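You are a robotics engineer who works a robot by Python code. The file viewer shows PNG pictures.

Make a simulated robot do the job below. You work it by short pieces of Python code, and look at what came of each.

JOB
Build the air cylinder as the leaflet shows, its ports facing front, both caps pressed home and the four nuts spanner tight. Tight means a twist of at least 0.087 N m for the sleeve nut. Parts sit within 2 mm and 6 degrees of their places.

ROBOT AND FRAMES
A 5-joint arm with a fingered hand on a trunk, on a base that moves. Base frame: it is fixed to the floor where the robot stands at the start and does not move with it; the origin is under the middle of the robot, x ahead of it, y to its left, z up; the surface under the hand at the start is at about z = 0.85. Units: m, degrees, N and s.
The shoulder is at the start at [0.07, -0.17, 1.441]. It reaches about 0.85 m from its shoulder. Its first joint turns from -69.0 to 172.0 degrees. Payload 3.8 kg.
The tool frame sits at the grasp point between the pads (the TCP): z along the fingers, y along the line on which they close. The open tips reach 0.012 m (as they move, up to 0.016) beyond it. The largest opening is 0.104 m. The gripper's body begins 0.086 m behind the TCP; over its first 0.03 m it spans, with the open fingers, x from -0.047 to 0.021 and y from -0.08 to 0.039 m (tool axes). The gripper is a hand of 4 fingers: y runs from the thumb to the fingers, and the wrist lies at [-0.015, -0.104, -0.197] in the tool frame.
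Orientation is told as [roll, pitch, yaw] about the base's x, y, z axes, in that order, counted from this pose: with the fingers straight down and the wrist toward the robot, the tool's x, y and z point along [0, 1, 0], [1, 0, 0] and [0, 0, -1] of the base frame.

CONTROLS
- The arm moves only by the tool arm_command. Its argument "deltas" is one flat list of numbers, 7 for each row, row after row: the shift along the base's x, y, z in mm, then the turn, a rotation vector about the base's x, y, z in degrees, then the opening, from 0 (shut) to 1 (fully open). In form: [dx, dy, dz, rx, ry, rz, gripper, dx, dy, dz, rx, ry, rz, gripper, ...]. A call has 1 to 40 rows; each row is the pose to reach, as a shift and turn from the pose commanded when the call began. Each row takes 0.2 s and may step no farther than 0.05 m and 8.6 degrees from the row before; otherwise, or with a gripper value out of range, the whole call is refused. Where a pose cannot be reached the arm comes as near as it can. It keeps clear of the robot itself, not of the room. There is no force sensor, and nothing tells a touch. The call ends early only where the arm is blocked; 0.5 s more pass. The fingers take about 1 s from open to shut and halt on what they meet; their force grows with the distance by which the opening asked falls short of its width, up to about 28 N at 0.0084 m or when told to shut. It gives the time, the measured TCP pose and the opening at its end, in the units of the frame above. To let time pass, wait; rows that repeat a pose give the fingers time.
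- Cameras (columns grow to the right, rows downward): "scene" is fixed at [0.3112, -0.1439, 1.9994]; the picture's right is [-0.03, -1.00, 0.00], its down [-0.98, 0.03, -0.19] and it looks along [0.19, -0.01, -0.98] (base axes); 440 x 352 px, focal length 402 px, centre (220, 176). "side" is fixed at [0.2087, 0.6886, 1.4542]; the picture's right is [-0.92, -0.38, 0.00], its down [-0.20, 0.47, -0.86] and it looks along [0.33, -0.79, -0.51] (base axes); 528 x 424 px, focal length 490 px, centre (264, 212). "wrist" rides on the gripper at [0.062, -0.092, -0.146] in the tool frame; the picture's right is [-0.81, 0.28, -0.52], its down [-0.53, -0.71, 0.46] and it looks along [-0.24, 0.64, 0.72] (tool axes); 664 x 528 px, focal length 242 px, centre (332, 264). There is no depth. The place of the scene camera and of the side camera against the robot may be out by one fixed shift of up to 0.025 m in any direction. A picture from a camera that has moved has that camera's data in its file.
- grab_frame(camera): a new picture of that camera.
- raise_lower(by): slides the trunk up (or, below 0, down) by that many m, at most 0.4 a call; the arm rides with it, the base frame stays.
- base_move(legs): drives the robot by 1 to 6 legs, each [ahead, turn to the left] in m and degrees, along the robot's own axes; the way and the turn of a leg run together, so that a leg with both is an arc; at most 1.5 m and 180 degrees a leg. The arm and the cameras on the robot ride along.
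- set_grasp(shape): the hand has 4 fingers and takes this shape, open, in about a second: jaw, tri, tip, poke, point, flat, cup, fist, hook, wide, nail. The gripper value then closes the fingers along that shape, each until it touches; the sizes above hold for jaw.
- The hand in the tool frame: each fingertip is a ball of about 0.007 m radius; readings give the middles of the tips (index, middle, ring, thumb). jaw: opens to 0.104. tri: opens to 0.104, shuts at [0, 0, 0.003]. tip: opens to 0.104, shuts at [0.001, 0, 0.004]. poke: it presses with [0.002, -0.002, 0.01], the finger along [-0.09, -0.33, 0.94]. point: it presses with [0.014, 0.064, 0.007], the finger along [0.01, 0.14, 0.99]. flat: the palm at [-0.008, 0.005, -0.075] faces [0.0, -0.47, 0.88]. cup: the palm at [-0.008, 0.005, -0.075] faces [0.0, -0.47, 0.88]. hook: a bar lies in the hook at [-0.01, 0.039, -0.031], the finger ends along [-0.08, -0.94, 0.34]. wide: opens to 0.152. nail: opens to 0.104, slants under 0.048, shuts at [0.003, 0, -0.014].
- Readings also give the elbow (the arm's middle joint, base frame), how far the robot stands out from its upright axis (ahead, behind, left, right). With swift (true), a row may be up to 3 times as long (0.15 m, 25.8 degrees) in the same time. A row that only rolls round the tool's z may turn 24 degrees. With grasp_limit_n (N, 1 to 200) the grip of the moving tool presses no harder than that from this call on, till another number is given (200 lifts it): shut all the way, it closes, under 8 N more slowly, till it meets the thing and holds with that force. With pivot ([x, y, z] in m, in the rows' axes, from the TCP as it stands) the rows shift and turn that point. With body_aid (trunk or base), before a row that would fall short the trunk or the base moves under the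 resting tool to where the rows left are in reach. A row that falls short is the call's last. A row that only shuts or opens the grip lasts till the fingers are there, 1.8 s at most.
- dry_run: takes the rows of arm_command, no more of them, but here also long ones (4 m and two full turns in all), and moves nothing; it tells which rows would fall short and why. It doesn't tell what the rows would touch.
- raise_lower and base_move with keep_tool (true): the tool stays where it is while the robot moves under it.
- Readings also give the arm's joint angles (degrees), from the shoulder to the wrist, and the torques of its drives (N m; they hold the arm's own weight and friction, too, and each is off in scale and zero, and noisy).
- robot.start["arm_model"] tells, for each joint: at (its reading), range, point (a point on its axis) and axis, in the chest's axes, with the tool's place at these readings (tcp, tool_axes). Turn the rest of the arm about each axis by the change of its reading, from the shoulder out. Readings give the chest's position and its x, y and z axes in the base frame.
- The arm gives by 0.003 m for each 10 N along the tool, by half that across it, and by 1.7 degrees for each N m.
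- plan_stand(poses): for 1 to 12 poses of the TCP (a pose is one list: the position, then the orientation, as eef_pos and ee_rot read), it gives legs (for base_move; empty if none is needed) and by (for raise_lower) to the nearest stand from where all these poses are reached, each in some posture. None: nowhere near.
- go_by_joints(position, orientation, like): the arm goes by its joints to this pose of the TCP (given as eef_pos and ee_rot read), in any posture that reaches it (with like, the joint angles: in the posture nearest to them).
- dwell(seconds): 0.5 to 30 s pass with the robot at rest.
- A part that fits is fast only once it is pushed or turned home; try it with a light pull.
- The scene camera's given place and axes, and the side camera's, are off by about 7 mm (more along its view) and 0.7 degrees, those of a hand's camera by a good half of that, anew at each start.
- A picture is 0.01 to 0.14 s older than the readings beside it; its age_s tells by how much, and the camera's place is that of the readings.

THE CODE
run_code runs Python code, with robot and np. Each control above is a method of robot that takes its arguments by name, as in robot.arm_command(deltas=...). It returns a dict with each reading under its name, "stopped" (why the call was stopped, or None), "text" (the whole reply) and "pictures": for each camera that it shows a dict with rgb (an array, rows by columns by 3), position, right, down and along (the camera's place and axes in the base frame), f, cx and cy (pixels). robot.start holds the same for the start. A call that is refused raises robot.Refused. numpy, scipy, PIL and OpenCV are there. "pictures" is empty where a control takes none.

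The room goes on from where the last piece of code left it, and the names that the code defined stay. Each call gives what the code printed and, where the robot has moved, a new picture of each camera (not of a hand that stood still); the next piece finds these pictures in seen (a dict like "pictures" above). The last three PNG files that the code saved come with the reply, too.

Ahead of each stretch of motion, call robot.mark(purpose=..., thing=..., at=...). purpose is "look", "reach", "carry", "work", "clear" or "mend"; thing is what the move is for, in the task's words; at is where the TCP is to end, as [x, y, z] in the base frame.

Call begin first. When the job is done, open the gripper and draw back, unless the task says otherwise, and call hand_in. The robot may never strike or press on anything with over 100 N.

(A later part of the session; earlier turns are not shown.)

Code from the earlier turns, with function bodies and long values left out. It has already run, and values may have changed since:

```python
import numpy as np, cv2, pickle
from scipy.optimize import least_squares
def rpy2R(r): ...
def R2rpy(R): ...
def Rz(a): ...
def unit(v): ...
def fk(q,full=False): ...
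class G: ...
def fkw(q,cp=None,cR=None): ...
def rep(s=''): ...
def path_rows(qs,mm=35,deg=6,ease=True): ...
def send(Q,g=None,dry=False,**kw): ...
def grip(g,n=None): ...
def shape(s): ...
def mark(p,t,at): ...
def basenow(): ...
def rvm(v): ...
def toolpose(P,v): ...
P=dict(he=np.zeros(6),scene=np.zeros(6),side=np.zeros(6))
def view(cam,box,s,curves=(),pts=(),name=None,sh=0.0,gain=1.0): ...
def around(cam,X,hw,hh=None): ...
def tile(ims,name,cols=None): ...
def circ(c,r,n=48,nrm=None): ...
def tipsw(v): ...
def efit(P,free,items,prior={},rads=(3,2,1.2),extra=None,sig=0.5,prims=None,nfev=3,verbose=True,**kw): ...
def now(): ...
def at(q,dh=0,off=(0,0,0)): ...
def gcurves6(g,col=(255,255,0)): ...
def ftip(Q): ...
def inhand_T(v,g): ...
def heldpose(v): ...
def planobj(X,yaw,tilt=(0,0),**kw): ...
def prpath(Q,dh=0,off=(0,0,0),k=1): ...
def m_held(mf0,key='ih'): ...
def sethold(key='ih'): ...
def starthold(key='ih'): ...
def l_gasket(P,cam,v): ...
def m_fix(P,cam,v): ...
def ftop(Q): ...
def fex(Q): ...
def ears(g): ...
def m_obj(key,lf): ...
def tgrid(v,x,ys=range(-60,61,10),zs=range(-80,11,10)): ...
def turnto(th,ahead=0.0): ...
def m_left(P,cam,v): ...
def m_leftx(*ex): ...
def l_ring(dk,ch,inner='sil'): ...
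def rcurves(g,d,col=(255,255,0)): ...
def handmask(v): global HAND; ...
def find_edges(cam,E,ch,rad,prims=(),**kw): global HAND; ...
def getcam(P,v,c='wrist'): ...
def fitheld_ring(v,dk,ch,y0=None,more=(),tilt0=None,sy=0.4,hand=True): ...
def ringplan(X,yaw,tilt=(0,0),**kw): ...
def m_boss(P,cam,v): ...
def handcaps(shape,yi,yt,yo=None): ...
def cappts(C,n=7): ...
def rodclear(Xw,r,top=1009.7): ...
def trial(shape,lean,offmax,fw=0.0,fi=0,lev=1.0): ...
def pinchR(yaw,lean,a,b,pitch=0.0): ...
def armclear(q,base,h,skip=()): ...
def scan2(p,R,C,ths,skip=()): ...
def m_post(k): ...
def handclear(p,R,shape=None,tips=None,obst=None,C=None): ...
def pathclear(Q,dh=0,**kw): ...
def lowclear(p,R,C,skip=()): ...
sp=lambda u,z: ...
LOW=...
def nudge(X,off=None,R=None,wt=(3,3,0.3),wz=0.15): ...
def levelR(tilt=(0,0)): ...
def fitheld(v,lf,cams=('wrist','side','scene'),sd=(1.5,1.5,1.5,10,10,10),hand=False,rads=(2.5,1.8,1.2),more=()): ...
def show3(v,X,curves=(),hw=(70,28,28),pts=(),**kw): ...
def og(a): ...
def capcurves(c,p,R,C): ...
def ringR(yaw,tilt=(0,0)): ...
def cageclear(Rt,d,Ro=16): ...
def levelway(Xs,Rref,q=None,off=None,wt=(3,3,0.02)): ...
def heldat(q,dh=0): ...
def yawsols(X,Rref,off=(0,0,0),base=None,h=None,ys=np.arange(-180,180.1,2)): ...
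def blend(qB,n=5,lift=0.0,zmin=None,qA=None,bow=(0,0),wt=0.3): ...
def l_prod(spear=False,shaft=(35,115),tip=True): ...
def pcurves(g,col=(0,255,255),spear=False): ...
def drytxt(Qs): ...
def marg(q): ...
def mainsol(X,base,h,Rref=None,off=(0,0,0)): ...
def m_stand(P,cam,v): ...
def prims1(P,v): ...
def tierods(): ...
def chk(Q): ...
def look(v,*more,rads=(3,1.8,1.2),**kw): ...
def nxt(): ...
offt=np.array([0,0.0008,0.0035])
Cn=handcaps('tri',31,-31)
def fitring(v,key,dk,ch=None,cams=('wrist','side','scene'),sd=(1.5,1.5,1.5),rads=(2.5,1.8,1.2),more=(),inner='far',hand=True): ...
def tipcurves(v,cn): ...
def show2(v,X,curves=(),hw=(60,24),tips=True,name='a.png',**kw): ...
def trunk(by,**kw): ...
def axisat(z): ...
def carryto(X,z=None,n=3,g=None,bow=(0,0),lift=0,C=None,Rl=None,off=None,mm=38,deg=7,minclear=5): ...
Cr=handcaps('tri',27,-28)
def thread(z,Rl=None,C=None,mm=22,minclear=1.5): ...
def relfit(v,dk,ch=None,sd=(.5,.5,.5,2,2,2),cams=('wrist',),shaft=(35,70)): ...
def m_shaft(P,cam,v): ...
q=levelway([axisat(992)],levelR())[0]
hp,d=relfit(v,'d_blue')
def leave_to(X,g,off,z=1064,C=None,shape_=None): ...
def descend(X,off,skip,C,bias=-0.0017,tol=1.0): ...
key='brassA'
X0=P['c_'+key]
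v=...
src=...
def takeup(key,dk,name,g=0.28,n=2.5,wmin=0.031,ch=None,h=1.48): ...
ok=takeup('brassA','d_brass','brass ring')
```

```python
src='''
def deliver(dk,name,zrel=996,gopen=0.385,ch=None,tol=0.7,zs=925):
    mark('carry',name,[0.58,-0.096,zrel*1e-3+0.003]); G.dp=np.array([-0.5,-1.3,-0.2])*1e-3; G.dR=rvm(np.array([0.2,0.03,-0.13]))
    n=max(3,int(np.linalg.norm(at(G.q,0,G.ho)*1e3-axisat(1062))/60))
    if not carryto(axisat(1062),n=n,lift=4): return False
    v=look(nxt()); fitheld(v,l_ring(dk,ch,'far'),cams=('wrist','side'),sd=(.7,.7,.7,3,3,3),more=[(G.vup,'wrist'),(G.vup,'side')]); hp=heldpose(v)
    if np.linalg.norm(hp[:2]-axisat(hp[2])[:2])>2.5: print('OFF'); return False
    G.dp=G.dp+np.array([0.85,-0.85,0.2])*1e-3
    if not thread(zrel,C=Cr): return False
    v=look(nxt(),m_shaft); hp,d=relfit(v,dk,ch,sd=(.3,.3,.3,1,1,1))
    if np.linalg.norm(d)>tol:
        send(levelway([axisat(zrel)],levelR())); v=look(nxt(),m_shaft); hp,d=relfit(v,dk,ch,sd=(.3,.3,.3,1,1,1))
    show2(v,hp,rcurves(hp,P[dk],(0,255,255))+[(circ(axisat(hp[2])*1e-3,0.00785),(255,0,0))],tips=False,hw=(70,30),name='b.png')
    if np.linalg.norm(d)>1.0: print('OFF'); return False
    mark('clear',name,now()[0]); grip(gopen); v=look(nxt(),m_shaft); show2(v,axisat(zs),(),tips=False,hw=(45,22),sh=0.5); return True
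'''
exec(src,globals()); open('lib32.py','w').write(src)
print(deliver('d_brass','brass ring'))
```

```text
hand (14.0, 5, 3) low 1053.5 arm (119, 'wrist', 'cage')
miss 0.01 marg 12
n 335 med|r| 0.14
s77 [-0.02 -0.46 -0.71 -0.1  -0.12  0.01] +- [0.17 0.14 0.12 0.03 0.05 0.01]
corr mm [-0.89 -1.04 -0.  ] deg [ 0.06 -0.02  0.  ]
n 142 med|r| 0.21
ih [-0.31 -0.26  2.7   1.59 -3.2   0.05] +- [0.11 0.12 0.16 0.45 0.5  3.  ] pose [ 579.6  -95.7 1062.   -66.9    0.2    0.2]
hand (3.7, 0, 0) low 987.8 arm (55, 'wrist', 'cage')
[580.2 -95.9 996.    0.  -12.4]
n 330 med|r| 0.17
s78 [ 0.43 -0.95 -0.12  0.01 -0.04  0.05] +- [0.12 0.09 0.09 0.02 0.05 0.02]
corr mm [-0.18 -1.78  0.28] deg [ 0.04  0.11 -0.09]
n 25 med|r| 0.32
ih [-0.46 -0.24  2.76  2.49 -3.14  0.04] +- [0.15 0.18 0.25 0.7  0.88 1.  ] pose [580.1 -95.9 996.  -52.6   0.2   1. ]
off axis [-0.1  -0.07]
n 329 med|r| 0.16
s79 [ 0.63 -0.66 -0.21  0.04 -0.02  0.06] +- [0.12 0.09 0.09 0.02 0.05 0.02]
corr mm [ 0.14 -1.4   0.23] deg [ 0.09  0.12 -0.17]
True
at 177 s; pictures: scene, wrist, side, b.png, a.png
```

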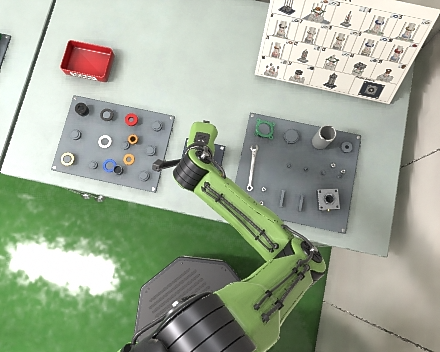

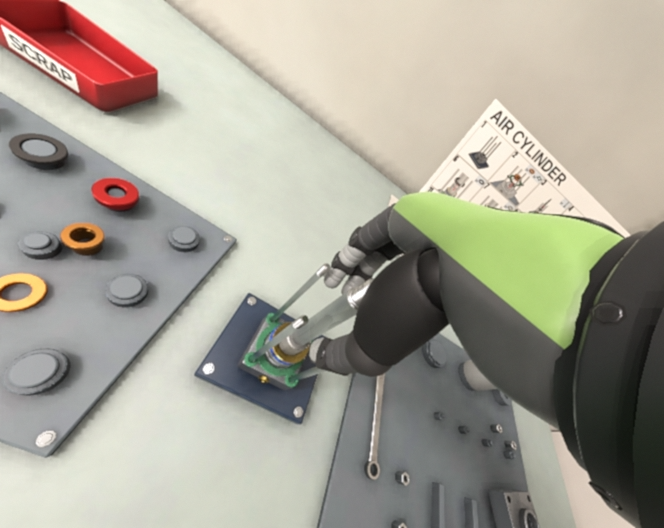

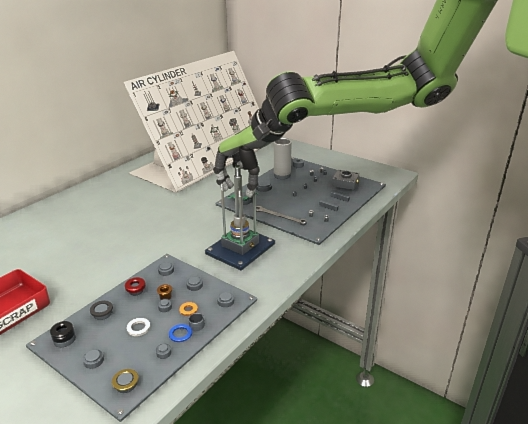

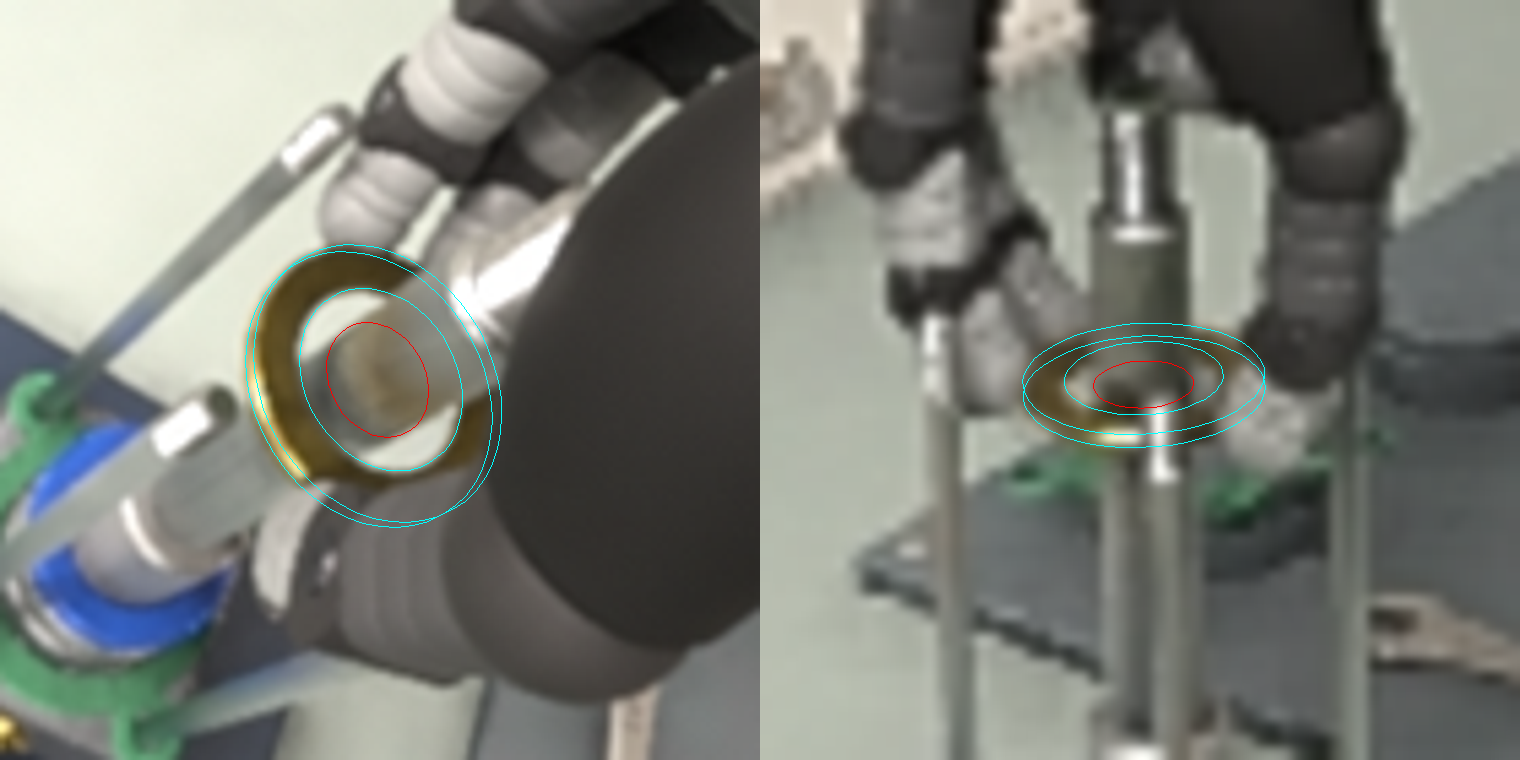

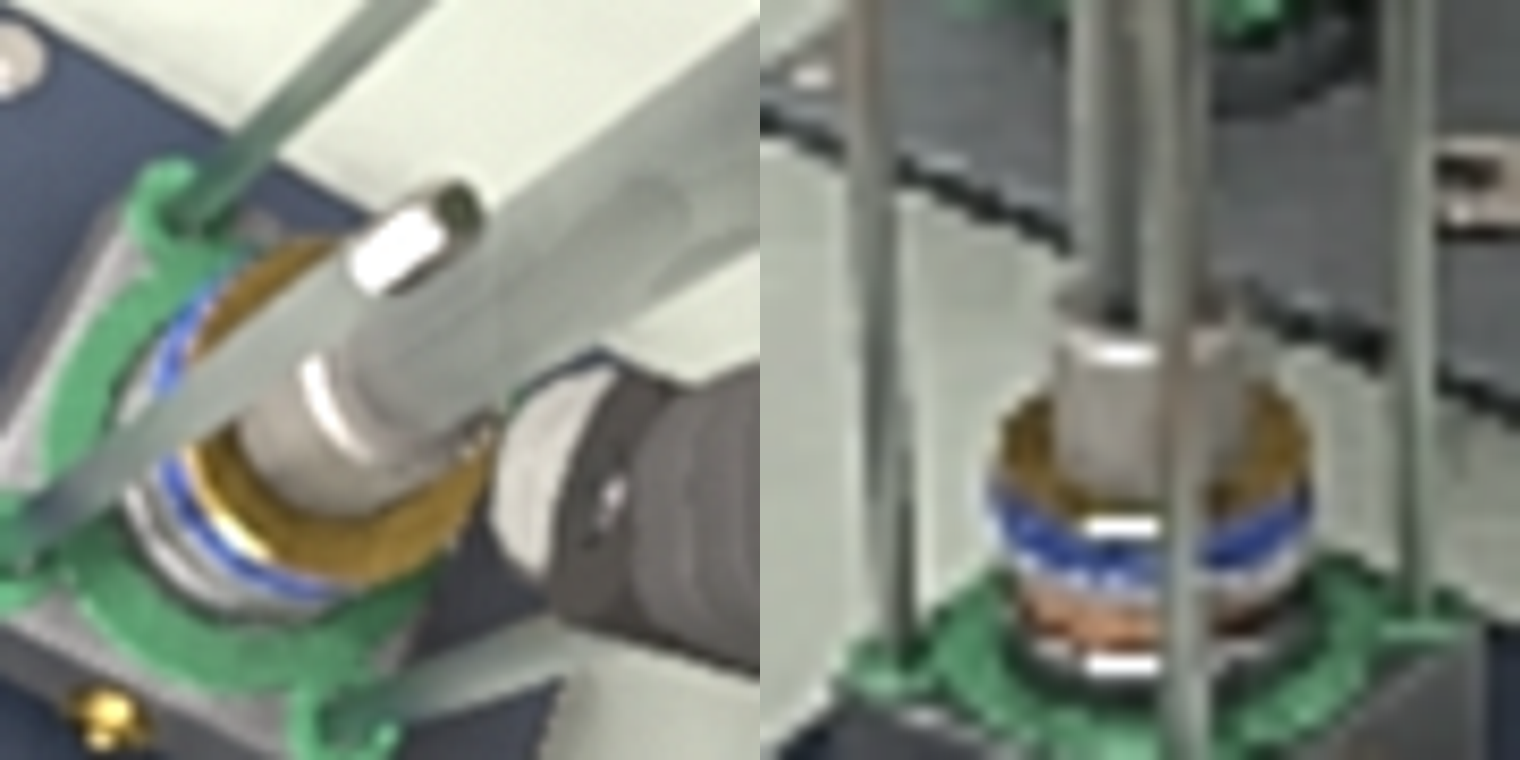

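```python
P['d_dark2']=np.array([19.1,12.4,4.0]); P['c_dark']=np.r_[719.2,185.8,870.6]
src='''
def approach(key,dk,name,g=0.46,off=None,C=None,ch=None):
    off=offt if off is None else off; C=Cn if C is None else C; X0=P['c_'+key]; mark('reach',name,X0*1e-3+[0,0,0.0035])
    if not leave_to(X0,g,off,C=Cr): return False
    v=look(nxt())
    if not descend(X0,off,(key,),C): return False
    G.skip=(key,); v=look(nxt()); fitring(v,'c_'+key,dk,ch,cams=('wrist','side')); e=(now()[0]+now()[1]@off)*1e3-P['c_'+key]; print('tips - ring',e.round(2),tipsw(v)[:,2]*1e3)
    show2(v,X0,rcurves(P['c_'+key],P[dk],(0,255,255))); G.e=e; return True
'''
exec(src,globals()); open('lib33.py','w').write(src)
print(approach('dark','d_dark2','dark ring'))
```

```text
hand (4.7, 3, 3) low 1001.4 arm (68, 'wrist', 'cage')
miss 0.01 marg 18
n 325 med|r| 0.35
s80 [ 0.63 -0.62 -0.26 -0.14  0.03 -0.02] +- [0.27 0.24 0.15 0.06 0.07 0.03]
corr mm [ 0.01 -1.22 -0.05] deg [-0.24  0.3  -0.  ]
[(3.6, 'ltray', 0), (11.1, 'table', 0)] (80, 'fore', 'cage') ((178.0, 1, 16), 863.1)
n 145 med|r| 0.42
s81 [ 0.34 -0.34  0.46  0.1  -0.12  0.07] +- [0.05 0.07 0.09 0.04 0.06 0.05]
corr mm [-0.   -1.39  1.94] deg [0.09 0.14 0.03]
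n 63 med|r| 0.12
c_dark [718.82 186.3  871.38] +- [0.26 0.13 0.32]
tips - ring [ 0.24 -0.52 -0.49] [870.2826 869.98   930.4885 871.7987]
True
at 183 s; pictures: scene, wrist, side, a.png
```

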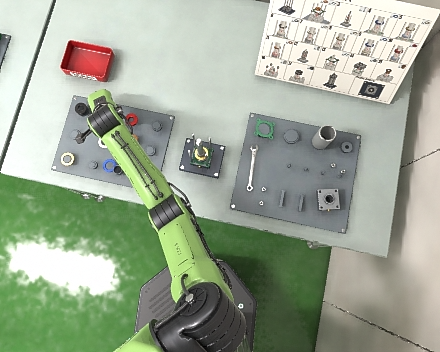

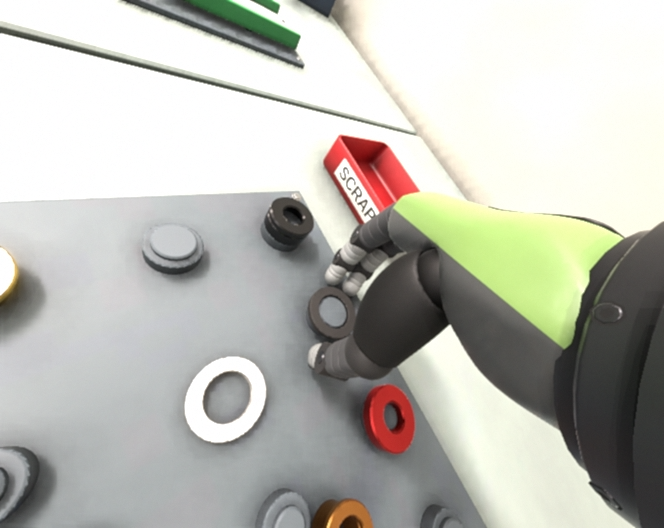

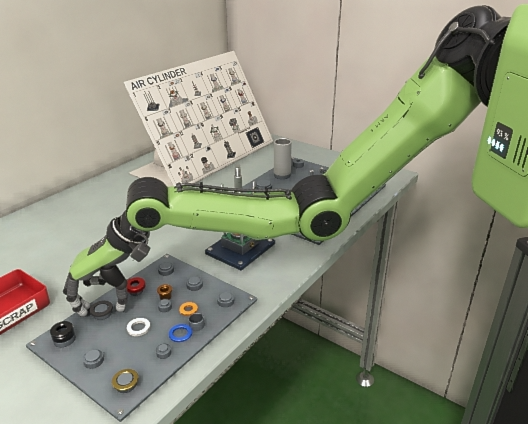

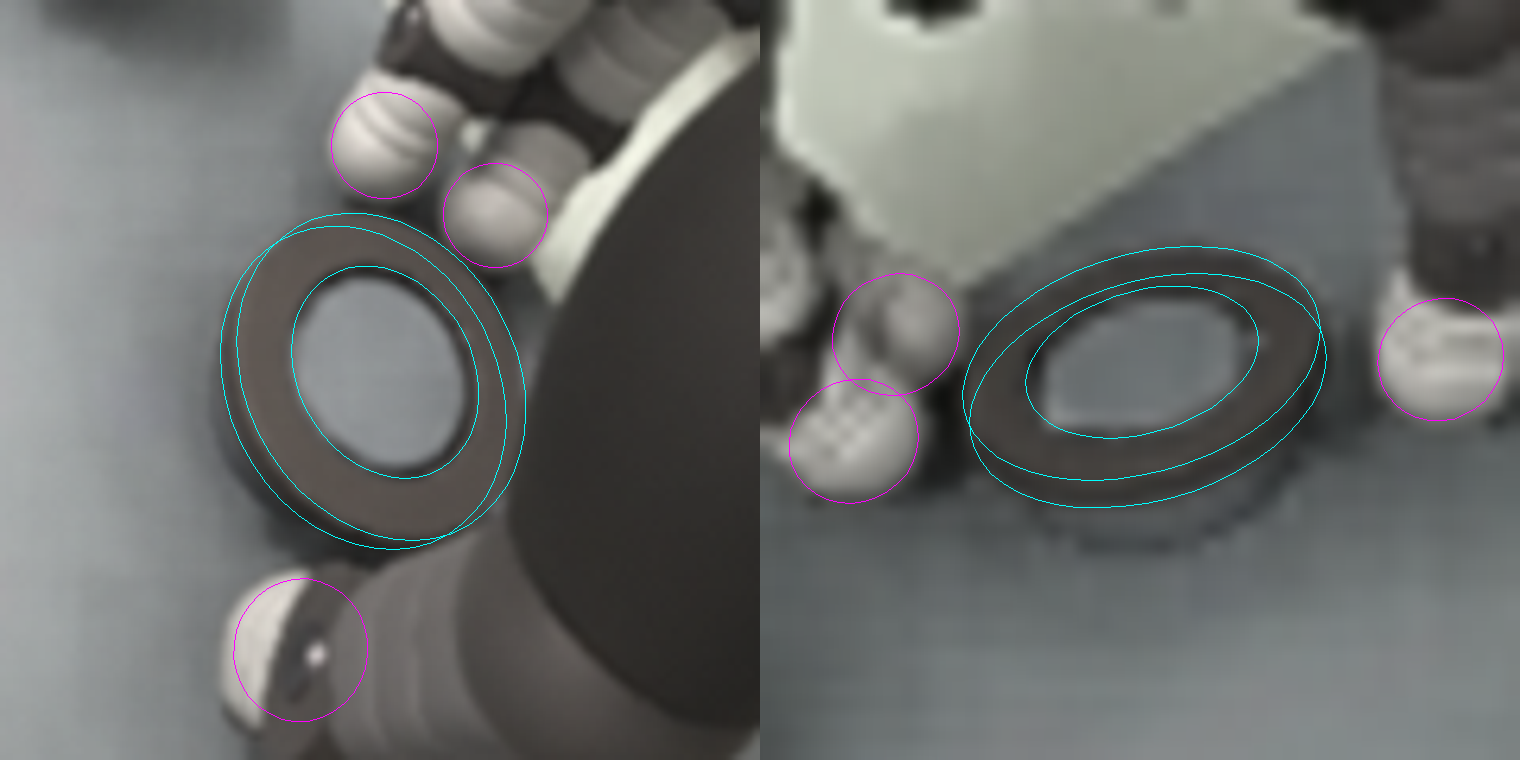

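```python
ok=takeup('dark','d_dark2','dark ring'); LOW['dark']=(719,186,15.5,873)
if ok: print(deliver('d_dark2','dark ring'))
```

```text
[  8.8  23.8   4.7  -9.5  24.3   4.1   0.2 -24.6   2.1] 0.0342
n 144 med|r| 0.34
s82 [ 0.64 -0.9  -0.22  0.1  -0.05  0.18] +- [0.05 0.07 0.08 0.04 0.07 0.04]
corr mm [-0.   -1.14  0.61] deg [0.06 0.21 0.17]
n 70 med|r| 0.28
t5 [719.17 186.15 871.69  -3.84   4.24] +- [0.29 0.13 0.35 0.9  0.59]
[  8.6  22.3   4.5  -9.5  24.3   4.1  -1.  -24.2   3.6] 0.0318
n 286 med|r| 0.37
s83 [ 0.4  -0.77 -1.47 -0.09 -0.03 -0.11] +- [0.27 0.25 0.15 0.06 0.07 0.03]
corr mm [-1.35 -1.82 -0.75] deg [-0.12  0.27 -0.12]
n 73 med|r| 0.14
ih [-0.43 -0.39  2.34 -5.6   2.31  0.49] +- [0.16 0.17 0.23 0.6  0.66 4.68] pose [ 716.8  184.4 1064.2   -0.8    0.4    0.2]
hand (15.4, 5, 3) low 1053.3 arm (119, 'wrist', 'cage')
miss 0.01 marg 17
n 325 med|r| 0.13
s84 [ 0.04 -0.23 -0.56 -0.28 -0.04  0.49] +- [0.16 0.13 0.13 0.03 0.05 0.01]
corr mm [-1.35 -1.27  1.48] deg [ 0.03 -0.22  0.13]
n 146 med|r| 0.17
ih [-0.51 -0.27  2.47 -4.81  1.77  0.41] +- [0.11 0.13 0.18 0.44 0.51 3.  ] pose [ 579.3  -96.  1063.6  -48.9   -0.3    0.7]
hand (2.3, 0, 0) low 987.7 arm (53, 'wrist', 'cage')
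[580.2 -95.9 996.    0.  -10. ]
n 306 med|r| 0.19
s85 [ 0.62 -0.47 -0.57 -0.08  0.02  0.05] +- [0.12 0.09 0.1  0.02 0.05 0.02]
corr mm [-1.31 -1.42 -0.  ] deg [ 0.14  0.12 -0.08]
n 24 med|r| 0.09
ih [-0.48 -0.38  2.58 -4.65  1.57  0.4 ] +- [0.14 0.17 0.25 0.67 0.85 1.  ] pose [579.3 -95.1 994.2 -35.1  -0.1   0.5]
off axis [-0.92  0.72]
n 310 med|r| 0.19
s86 [ 0.12  0.32  0.34  0.01 -0.04  0.03] +- [0.12 0.09 0.1  0.02 0.05 0.02]
corr mm [-0.89 -1.56  0.85] deg [ 0.07  0.13 -0.1 ]
n 25 med|r| 0.10
ih [-0.48 -0.37  2.61 -4.53  1.53  0.4 ] +- [0.13 0.17 0.25 0.67 0.84 1.  ] pose [580.6 -96.  996.8 -34.6  -0.1   0.1]
off axis [ 0.42 -0.16]
n 321 med|r| 0.21
s87 [ 0.08  0.4   0.34  0.02 -0.01  0.03] +- [0.12 0.09 0.1  0.02 0.04 0.02]
corr mm [-1.09 -1.43  0.79] deg [ 0.09  0.17 -0.1 ]
True
at 193 s; pictures: scene, wrist, side, b.png, a.png
```

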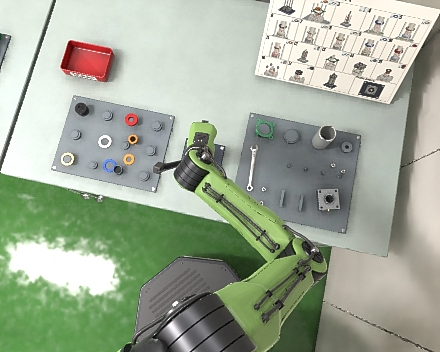

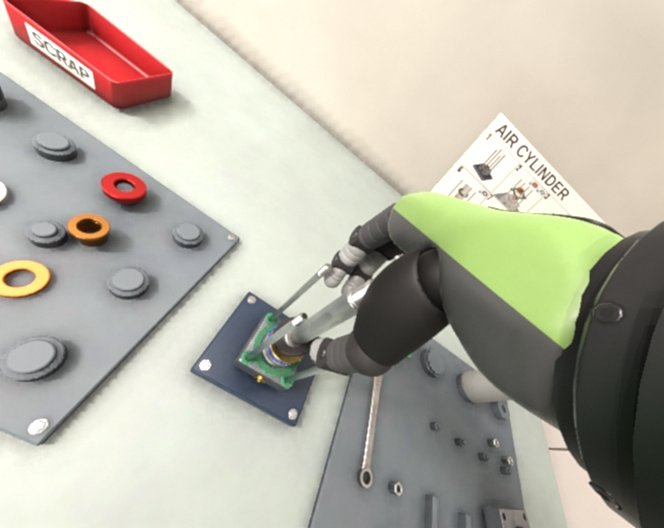

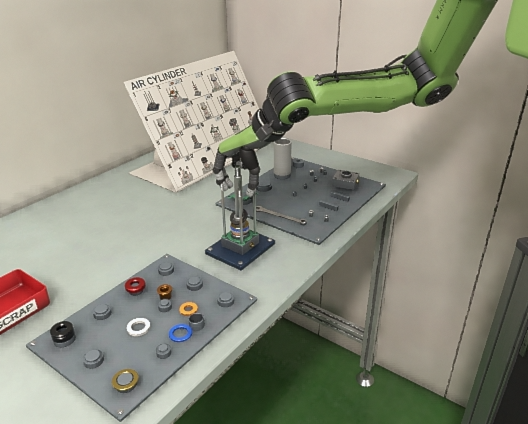

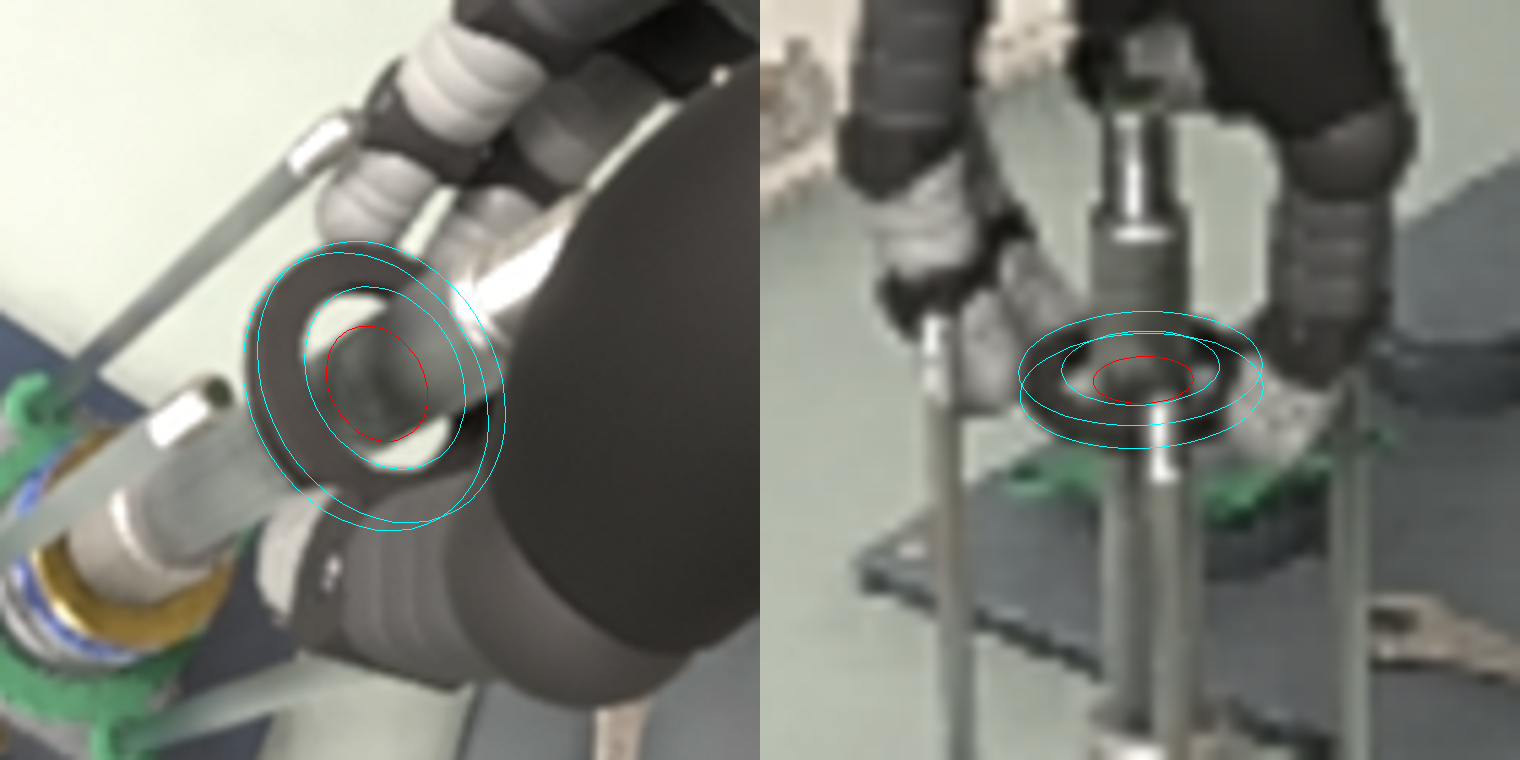

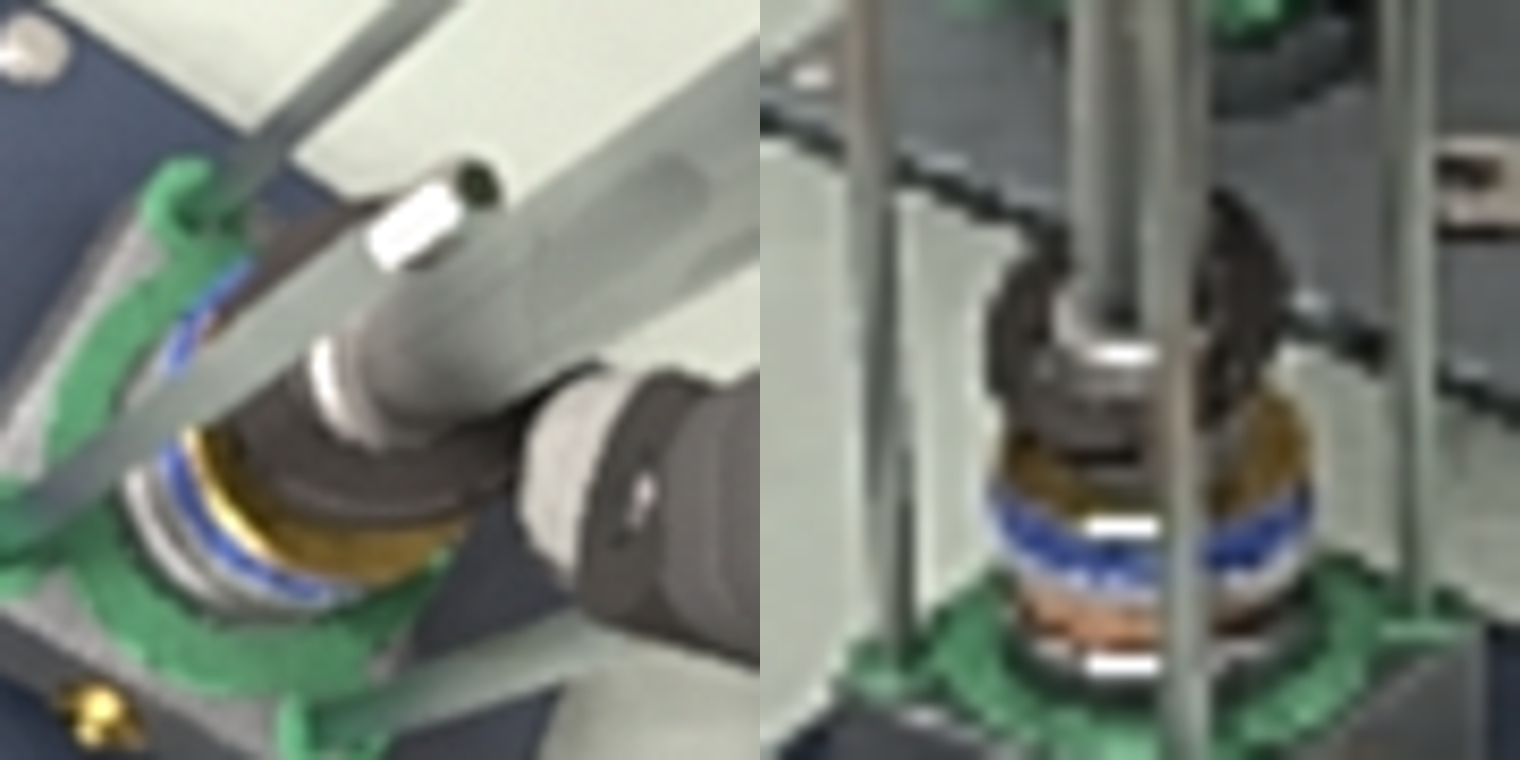

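```python
v=G.v
best=None
for tx,ty in ((-25,0),(-20,12),(-25,10),(-15,20),(-30,15)):
    P['t5']=np.r_[581,-93,934,tx,ty]; mo=m_obj('t5',l_ring('d_dark2','dark',None))
    efit(P,['t5'],[(v,'wrist',mo),(v,'side',mo)],prior=dict(t5=(P['t5'].copy(),[3,3,3,15,15])),rads=(3,2,1.3),prims=G.prims); print(P['t5'].round(1))
show2(v,axisat(930),rcurves(P['t5'],P['d_dark2'],(0,255,255)),tips=False,hw=(40,18),sh=0.5,gain=1.5)
n=rvm(np.r_[P['t5'][3:],0])[:,2]; print('normal',n,'low side toward',np.degrees(np.arctan2(n[1],n[0])))
```

```text
n 33 med|r| 0.12
[580.1 -93.  934.1 -30.7  10.6]
n 33 med|r| 0.13
[580.2 -93.  934.  -30.4  10.7]
n 33 med|r| 0.11
[580.1 -93.  934.1 -30.7  10.6]
n 33 med|r| 0.11
[580.2 -93.1 934.  -30.3  10.8]
n 33 med|r| 0.13
[580.1 -93.  934.2 -31.   10.6]
normal [0.1756 0.5116 0.8411] low side toward 71.05475052264188
at 193 s; pictures: a.png
```

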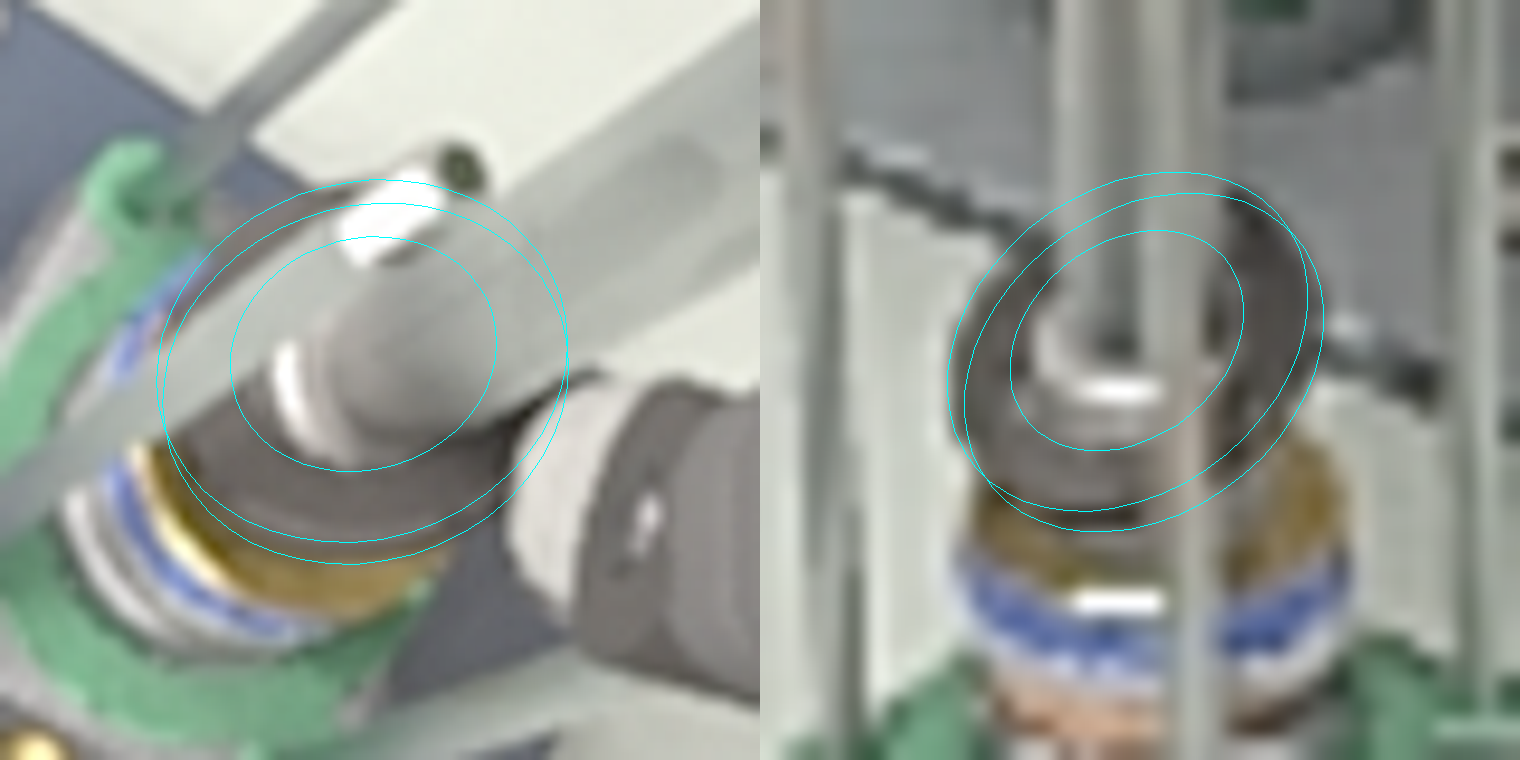

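```python
src='''
def pointcaps():
    C=handcaps('tip',0.5,-25); J=handcaps('jaw',63,-25)
    a=np.array([14,63,0.]); d=np.array([13.8,60.5,-13.3]); pi=np.array([13.5,53.5,-36]); m=np.array([13,33,-76.])
    th=[np.array([0,-8,-24.]),np.array([0,-24,-28.]),np.array([0,-39,-52.]),np.array([0,-23,-85.])]
    return [(a,d,7.0),(d,pi,8),(pi,m,9.5)]+C[3:9]+[(th[0],th[1],10),(th[1],th[2],11),(th[2],th[3],13)]+C[12:]
def pokesearch(X,tipc,C,zlo,N=500,ztop=1035,seed=0,base=None,top=8,qref=None):
    rng=np.random.default_rng(seed); out=[]; Xp,rp=cappts(C); first=np.arange(len(rp))<1; T=np.array(tierods()); base=basenow() if base is None else base
    cR=Rz(base[2]); tc=np.array(tipc)*1e-3
    for i in range(N):
        q=np.r_[rng.uniform(-50,40),rng.uniform(-5,80),rng.uniform(40,130),rng.uniform(-90,90),rng.uniform(-120,130)]
        def f(x):
            p,R=fk(np.r_[x[0],q[1],x[1],q[3:]]); return ((cR@(p+R@tc))[:2]+base[:2])*1e3-X[:2]
        s=least_squares(f,[q[0],q[2]],max_nfev=12)
        if s.cost>0.01: continue
        q[0],q[2]=s.x
        if marg(q)<4: continue
        p,R=fk(q); R=cR@R; h=zlo*1e-3-(cR@p+R@tc)[2]
        if h+(ztop-zlo)*1e-3>1.487 or h<1.1: continue
        Xw=(Xp-tipc)@R.T+np.r_[X[:2],zlo]
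        d=np.hypot(np.maximum(np.linalg.norm(Xw[:,None,:2]-T[None,:,:2],axis=2)-T[:,2],0),np.maximum(Xw[:,2:3]-T[:,3],0))-rp[:,None]
        d[:7,4:]+=8
        if d.min()<2: continue
        pw=np.r_[X[:2],zlo]*1e-3-R@tc; lc=lowclear(pw,R,C)[0][0]; ac=armclear(q,base,h,skip=('cage',))[0]
        if lc<10 or ac<15: continue
        out.append((round(float(d.min()),1),round(h,3),q,R@unit(C[0][0]-C[0][1]),lc,ac))
    return out
'''
exec(src,globals()); open('lib34.py','w').write(src)
Cp=pointcaps(); az=np.radians(-109); Xk=np.r_[580.25+16*np.cos(az),-95.9+16*np.sin(az)]
res=pokesearch(Xk,np.array([14,63,0.]),Cp,936,N=3000); print(len(res),G.q.round())
res.sort(key=lambda r:np.abs(r[2]-G.q).sum()-8*min(r[0],8))
for r in res[:14]: print(r[0],r[1],r[2].round(),'heading %.0f slope %.0f'%(np.degrees(np.arctan2(r[3][1],r[3][0])),np.degrees(np.arcsin(-r[3][2]))),r[4],r[5],'dq',np.abs(r[2]-G.q).sum().round())
```

```text
175 [-13.  34. 111. -75.  61.]
2.6 1.388 [-32.  41. 127. -66. 125.] heading 50 slope 55 39.0 158 dq 114.0
2.6 1.383 [-39.  50. 126. -57. 113.] heading 55 slope 62 39.0 155 dq 126.0
3.4 1.386 [-42.  56. 124. -50. 110.] heading 58 slope 64 39.0 155 dq 137.0
3.9 1.357 [-40.  55. 131. -60. 129.] heading 54 slope 56 39.0 152 dq 149.0
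2.1 1.345 [-36.  50. 134. -69. 129.] heading 49 slope 55 39.0 152 dq 134.0
5.4 1.378 [-46.  65. 125. -46. 118.] heading 64 slope 64 39.0 157 dq 163.0
9.1 1.372 [-39.  57.  81.  37.  65.] heading 75 slope 45 39.0 77 dq 194.0
9.1 1.38 [-32.  46.  71.  47.  66.] heading 72 slope 33 30.5 40 dq 197.0
9.1 1.377 [-33.  48.  73.  45.  70.] heading 75 slope 34 34.0 45 dq 201.0
7.1 1.38 [-45.  68.  89.  25.  56.] heading 68 slope 59 39.0 120 dq 194.0
9.1 1.369 [-27.  43.  64.  57.  58.] heading 68 slope 28 17.9 18 dq 205.0
8.4 1.364 [-44.  66.  85.  33.  71.] heading 83 slope 51 39.0 99 dq 205.0
9.1 1.388 [-38.  52.  81.  34.  88.] heading 82 slope 36 39.0 69 dq 207.0
9.1 1.375 [-38.  53.  79.  39.  82.] heading 82 slope 36 39.0 62 dq 209.0
at 193 s; pictures: none, as the robot has not moved
```

```python
W=levelway([axisat(a) for a in (1016,1036,1056,1072)],now()[1]); Q=path_rows(W,mm=34,deg=7); hc_,ac_=pathclear(Q,C=Cr); print(heldat(Q[-1]),marg(Q[-1]))
if hc_>1 and chk(Q):
    mark('mend','dark ring',at(Q[-1])); send(Q); shape('point'); print(G.tips*1e3); v=look(nxt())
    p,R=toolpose(P,v); ims=[]
    for cn,h in (('side',50),('wrist',130)):
        c=getcam(P,v,cn); ims.append(view(c,around(c,p+R@[0,0.01,-0.03],h),450/h,curves=capcurves(c,p,R,Cp[:16]),gain=1.5))
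    tile(ims,'a.png')
```

```text
hand (3.2, 0, 0) low 999.3 arm (64, 'wrist', 'cage')
[ 580.0033  -95.814  1072.0007    0.1953  -24.4604] 16.790516386144915
[[ 14.   66.5  -2.1]
 [ -9.5  -7.6 -51. ]
 [-24.9 -11.2 -56.9]
 [ 18.6  33.1 -26.7]]
n 353 med|r| 0.15
s88 [-0.83  0.36 -0.52 -0.01 -0.05  0.04] +- [0.17 0.14 0.13 0.03 0.05 0.01]
corr mm [-0.71 -0.9  -0.12] deg [ 0.22 -0.13  0.01]
at 197 s; pictures: scene, wrist, side, a.png
```

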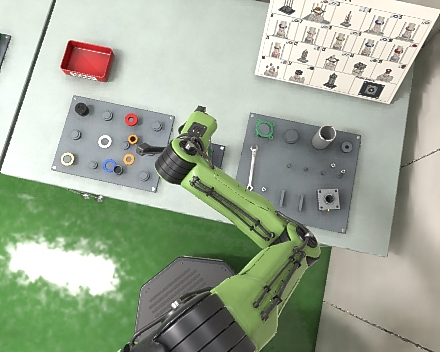

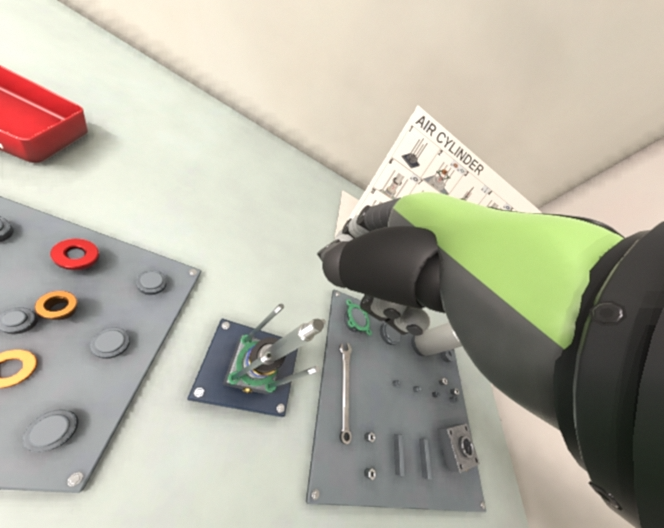

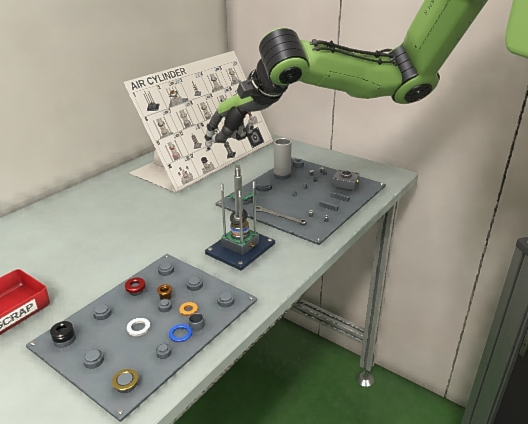

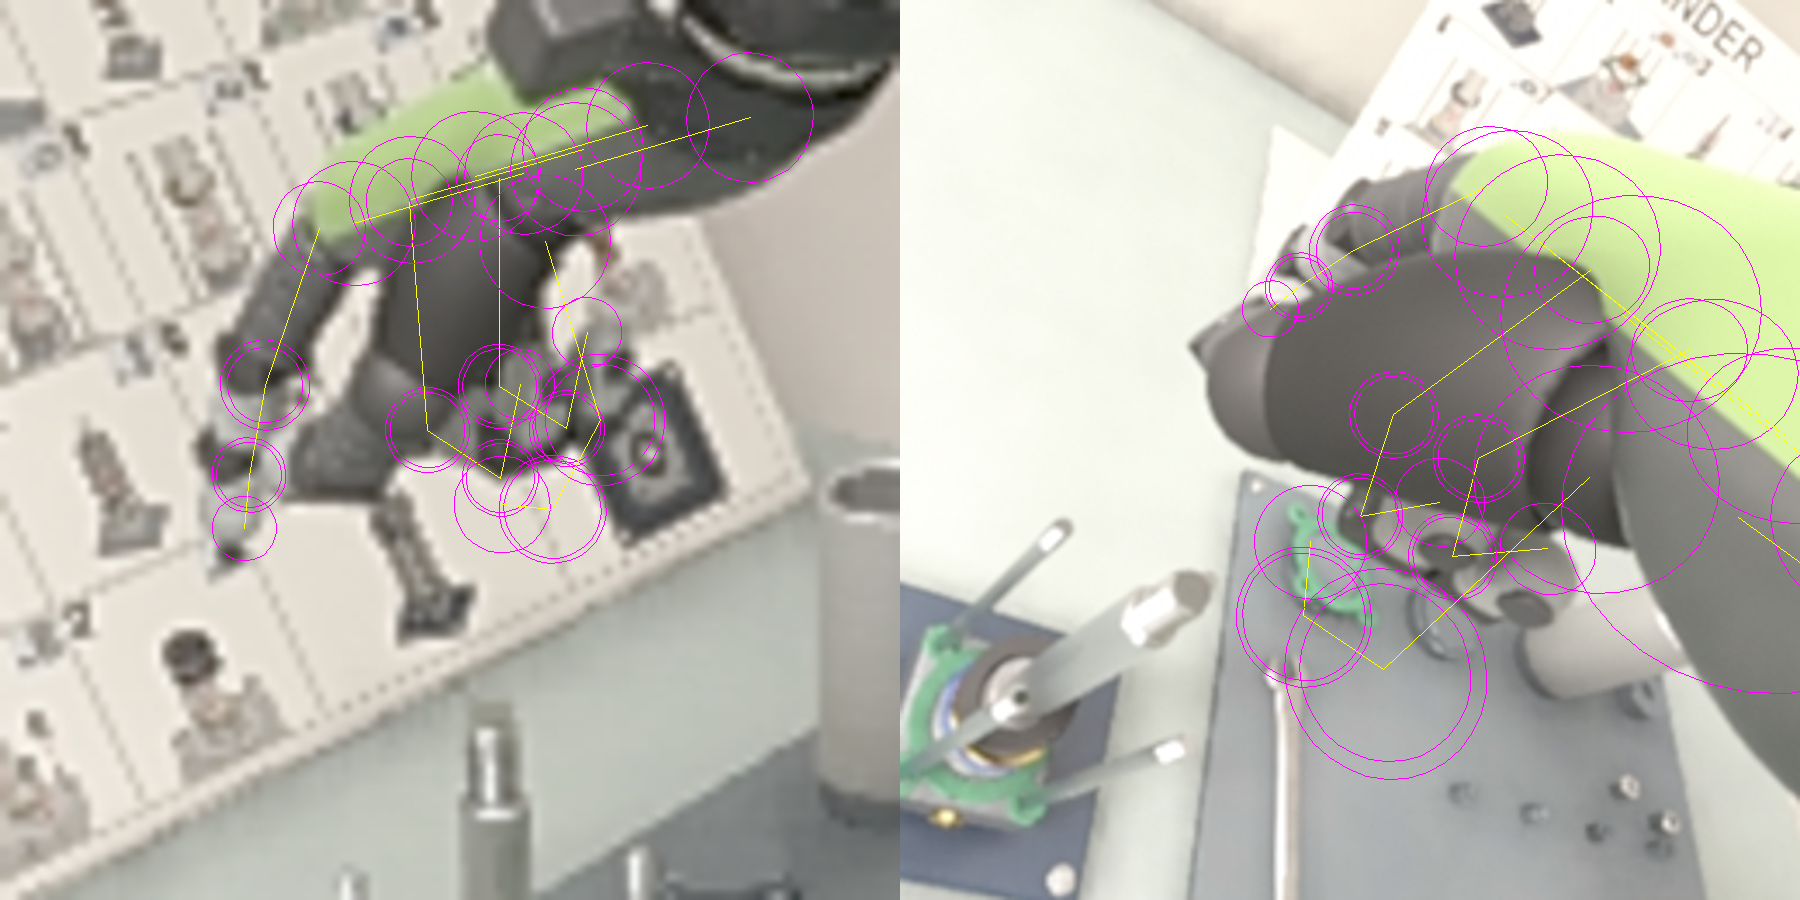

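```python
src='''
def pointcaps():
    C=handcaps('tip',0.5,-25)
    a=np.array([14,66.5,-2.1]); d=np.array([13.8,64,-15.3]); pi=np.array([13.5,57,-38]); m=np.array([13,33,-76.])
    th=[np.array([18.6,33,-26.7]),np.array([19,19,-29.]),np.array([17,-3,-48.]),np.array([5,-20,-85.])]
    return [(a,d,7.0),(d,pi,8),(pi,m,9.5)]+C[3:9]+[(th[0],th[1],8),(th[1],th[2],10),(th[2],th[3],14)]+C[12:]
'''
exec(src,globals()); open('lib35.py','w').write(src); Cp=pointcaps(); tipc=np.array([14,66.5,-2.1]); offp=tipc*1e-3
def qnear(X,qref,off,w=(1,1,1,1,1)):
    s=least_squares(lambda q:np.r_[(at(q,0,off)*1e3-X)*3,0.05*np.array(w)*(q-qref)],qref); return s.x
Xh=np.r_[580.25+21*np.cos(az),-95.9+21*np.sin(az),1040]
qP=qnear(Xh,np.array([-39,57,81,37,65.]),offp); R_=G.dR@fkw(qP)[1]; d_=R_@unit(Cp[0][0]-Cp[0][1])
print(qP.round(1),'heading %.0f slope %.0f'%(np.degrees(np.arctan2(d_[1],d_[0])),np.degrees(np.arcsin(-d_[2]))))
for dz in (0,-0.04,-0.08,-0.104): print(handclear(at(qP,dz),R_,C=Cp),handclear(at(qP,dz),R_,C=Cp,obst=tierods()[:4]),lowclear(at(qP,dz),R_,Cp),armclear(qP,basenow(),G.hc+dz,skip=('cage',)))
# path: tip kept up and to the right of the rod
qm=[qnear(np.array(X_),G.q+t*(qP-G.q),offp) for t,X_ in ((0.3,(622,-138,1075)),(0.6,(598,-142,1068)),(0.85,(575,-132,1053)))]
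Q=path_rows(qm+[qP],mm=35,deg=8)
for q in Q: print((at(q,0,offp)*1e3).round(),handclear(at(q),G.dR@fkw(q)[1],C=Cp),armclear(q,basenow(),G.hc))
```

```text
[-39.3  56.5  80.6  36.3  64.9] heading 75 slope 45
((8.1, 5, 0), 1011.4) ((28.2, 2, 0), 1011.4) [(135.2, 'block', 4), (150.8, 'plate', 4)] (168, 'fore', 'tube')
((6.1, 4, 0), 971.4) ((10.9, 2, 0), 971.4) [(100.1, 'block', 4), (111.7, 'plate', 4)] (140, 'wrist', 'table')
((6.1, 4, 0), 931.4) ((10.9, 2, 0), 931.4) [(63.0, 'block', 0), (72.5, 'rtray', 7)] (100, 'wrist', 'table')
((6.1, 4, 0), 907.4) ((10.9, 2, 0), 907.4) [(39.0, 'block', 0), (48.7, 'rtray', 7)] (76, 'wrist', 'table')
[ 645. -115. 1076.] ((42.4, 5, 4), 1069.4) (125, 'wrist', 'cage')
[ 640. -124. 1076.] ((43.5, 5, 10), 1069.4) (122, 'wrist', 'cage')
[ 633. -132. 1077.] ((43.1, 5, 10), 1069.7) (124, 'wrist', 'cage')
[ 624. -137. 1075.] ((45.0, 5, 10), 1068.4) (128, 'wrist', 'cage')
[ 614. -145. 1073.] ((50.4, 5, 9), 1066.1) (134, 'wrist', 'cage')
[ 604. -150. 1070.] ((51.5, 5, 0), 1063.4) (140, 'wrist', 'cage')
[ 596. -130. 1067.] ((30.6, 5, 0), 1059.7) (140, 'wrist', 'cage')
[ 596. -104. 1060.] ((11.0, 5, 0), 1053.0) (129, 'wrist', 'cage')
[ 598.  -87. 1052.] ((8.3, 5, 0), 1045.3) (115, 'wrist', 'cage')
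[ 601.  -78. 1046.] ((12.2, 5, 9), 1038.9) (104, 'wrist', 'cage')
[ 602.  -74. 1041.] ((6.0, 5, 9), 1034.4) (96, 'wrist', 'cage')
[ 602.  -76. 1039.] ((2.3, 5, 9), 1032.1) (93, 'wrist', 'cage')
[ 600.  -83. 1039.] ((4.8, 5, 9), 1031.7) (97, 'wrist', 'cage')
[ 596.  -94. 1042.] ((1.9, 5, 0), 1030.3) (108, 'wrist', 'cage')
[ 589. -110. 1047.] ((3.5, 5, 0), 1031.1) (126, 'wrist', 'cage')
[ 578. -129. 1053.] ((21.4, 5, 0), 1032.9) (148, 'wrist', 'cage')
[ 574. -123. 1045.] ((14.7, 5, 0), 1018.8) (140, 'wrist', 'cage')
[ 573. -116. 1040.] ((8.1, 5, 0), 1011.4) (133, 'wrist', 'cage')
at 197 s; pictures: none, as the robot has not moved
```

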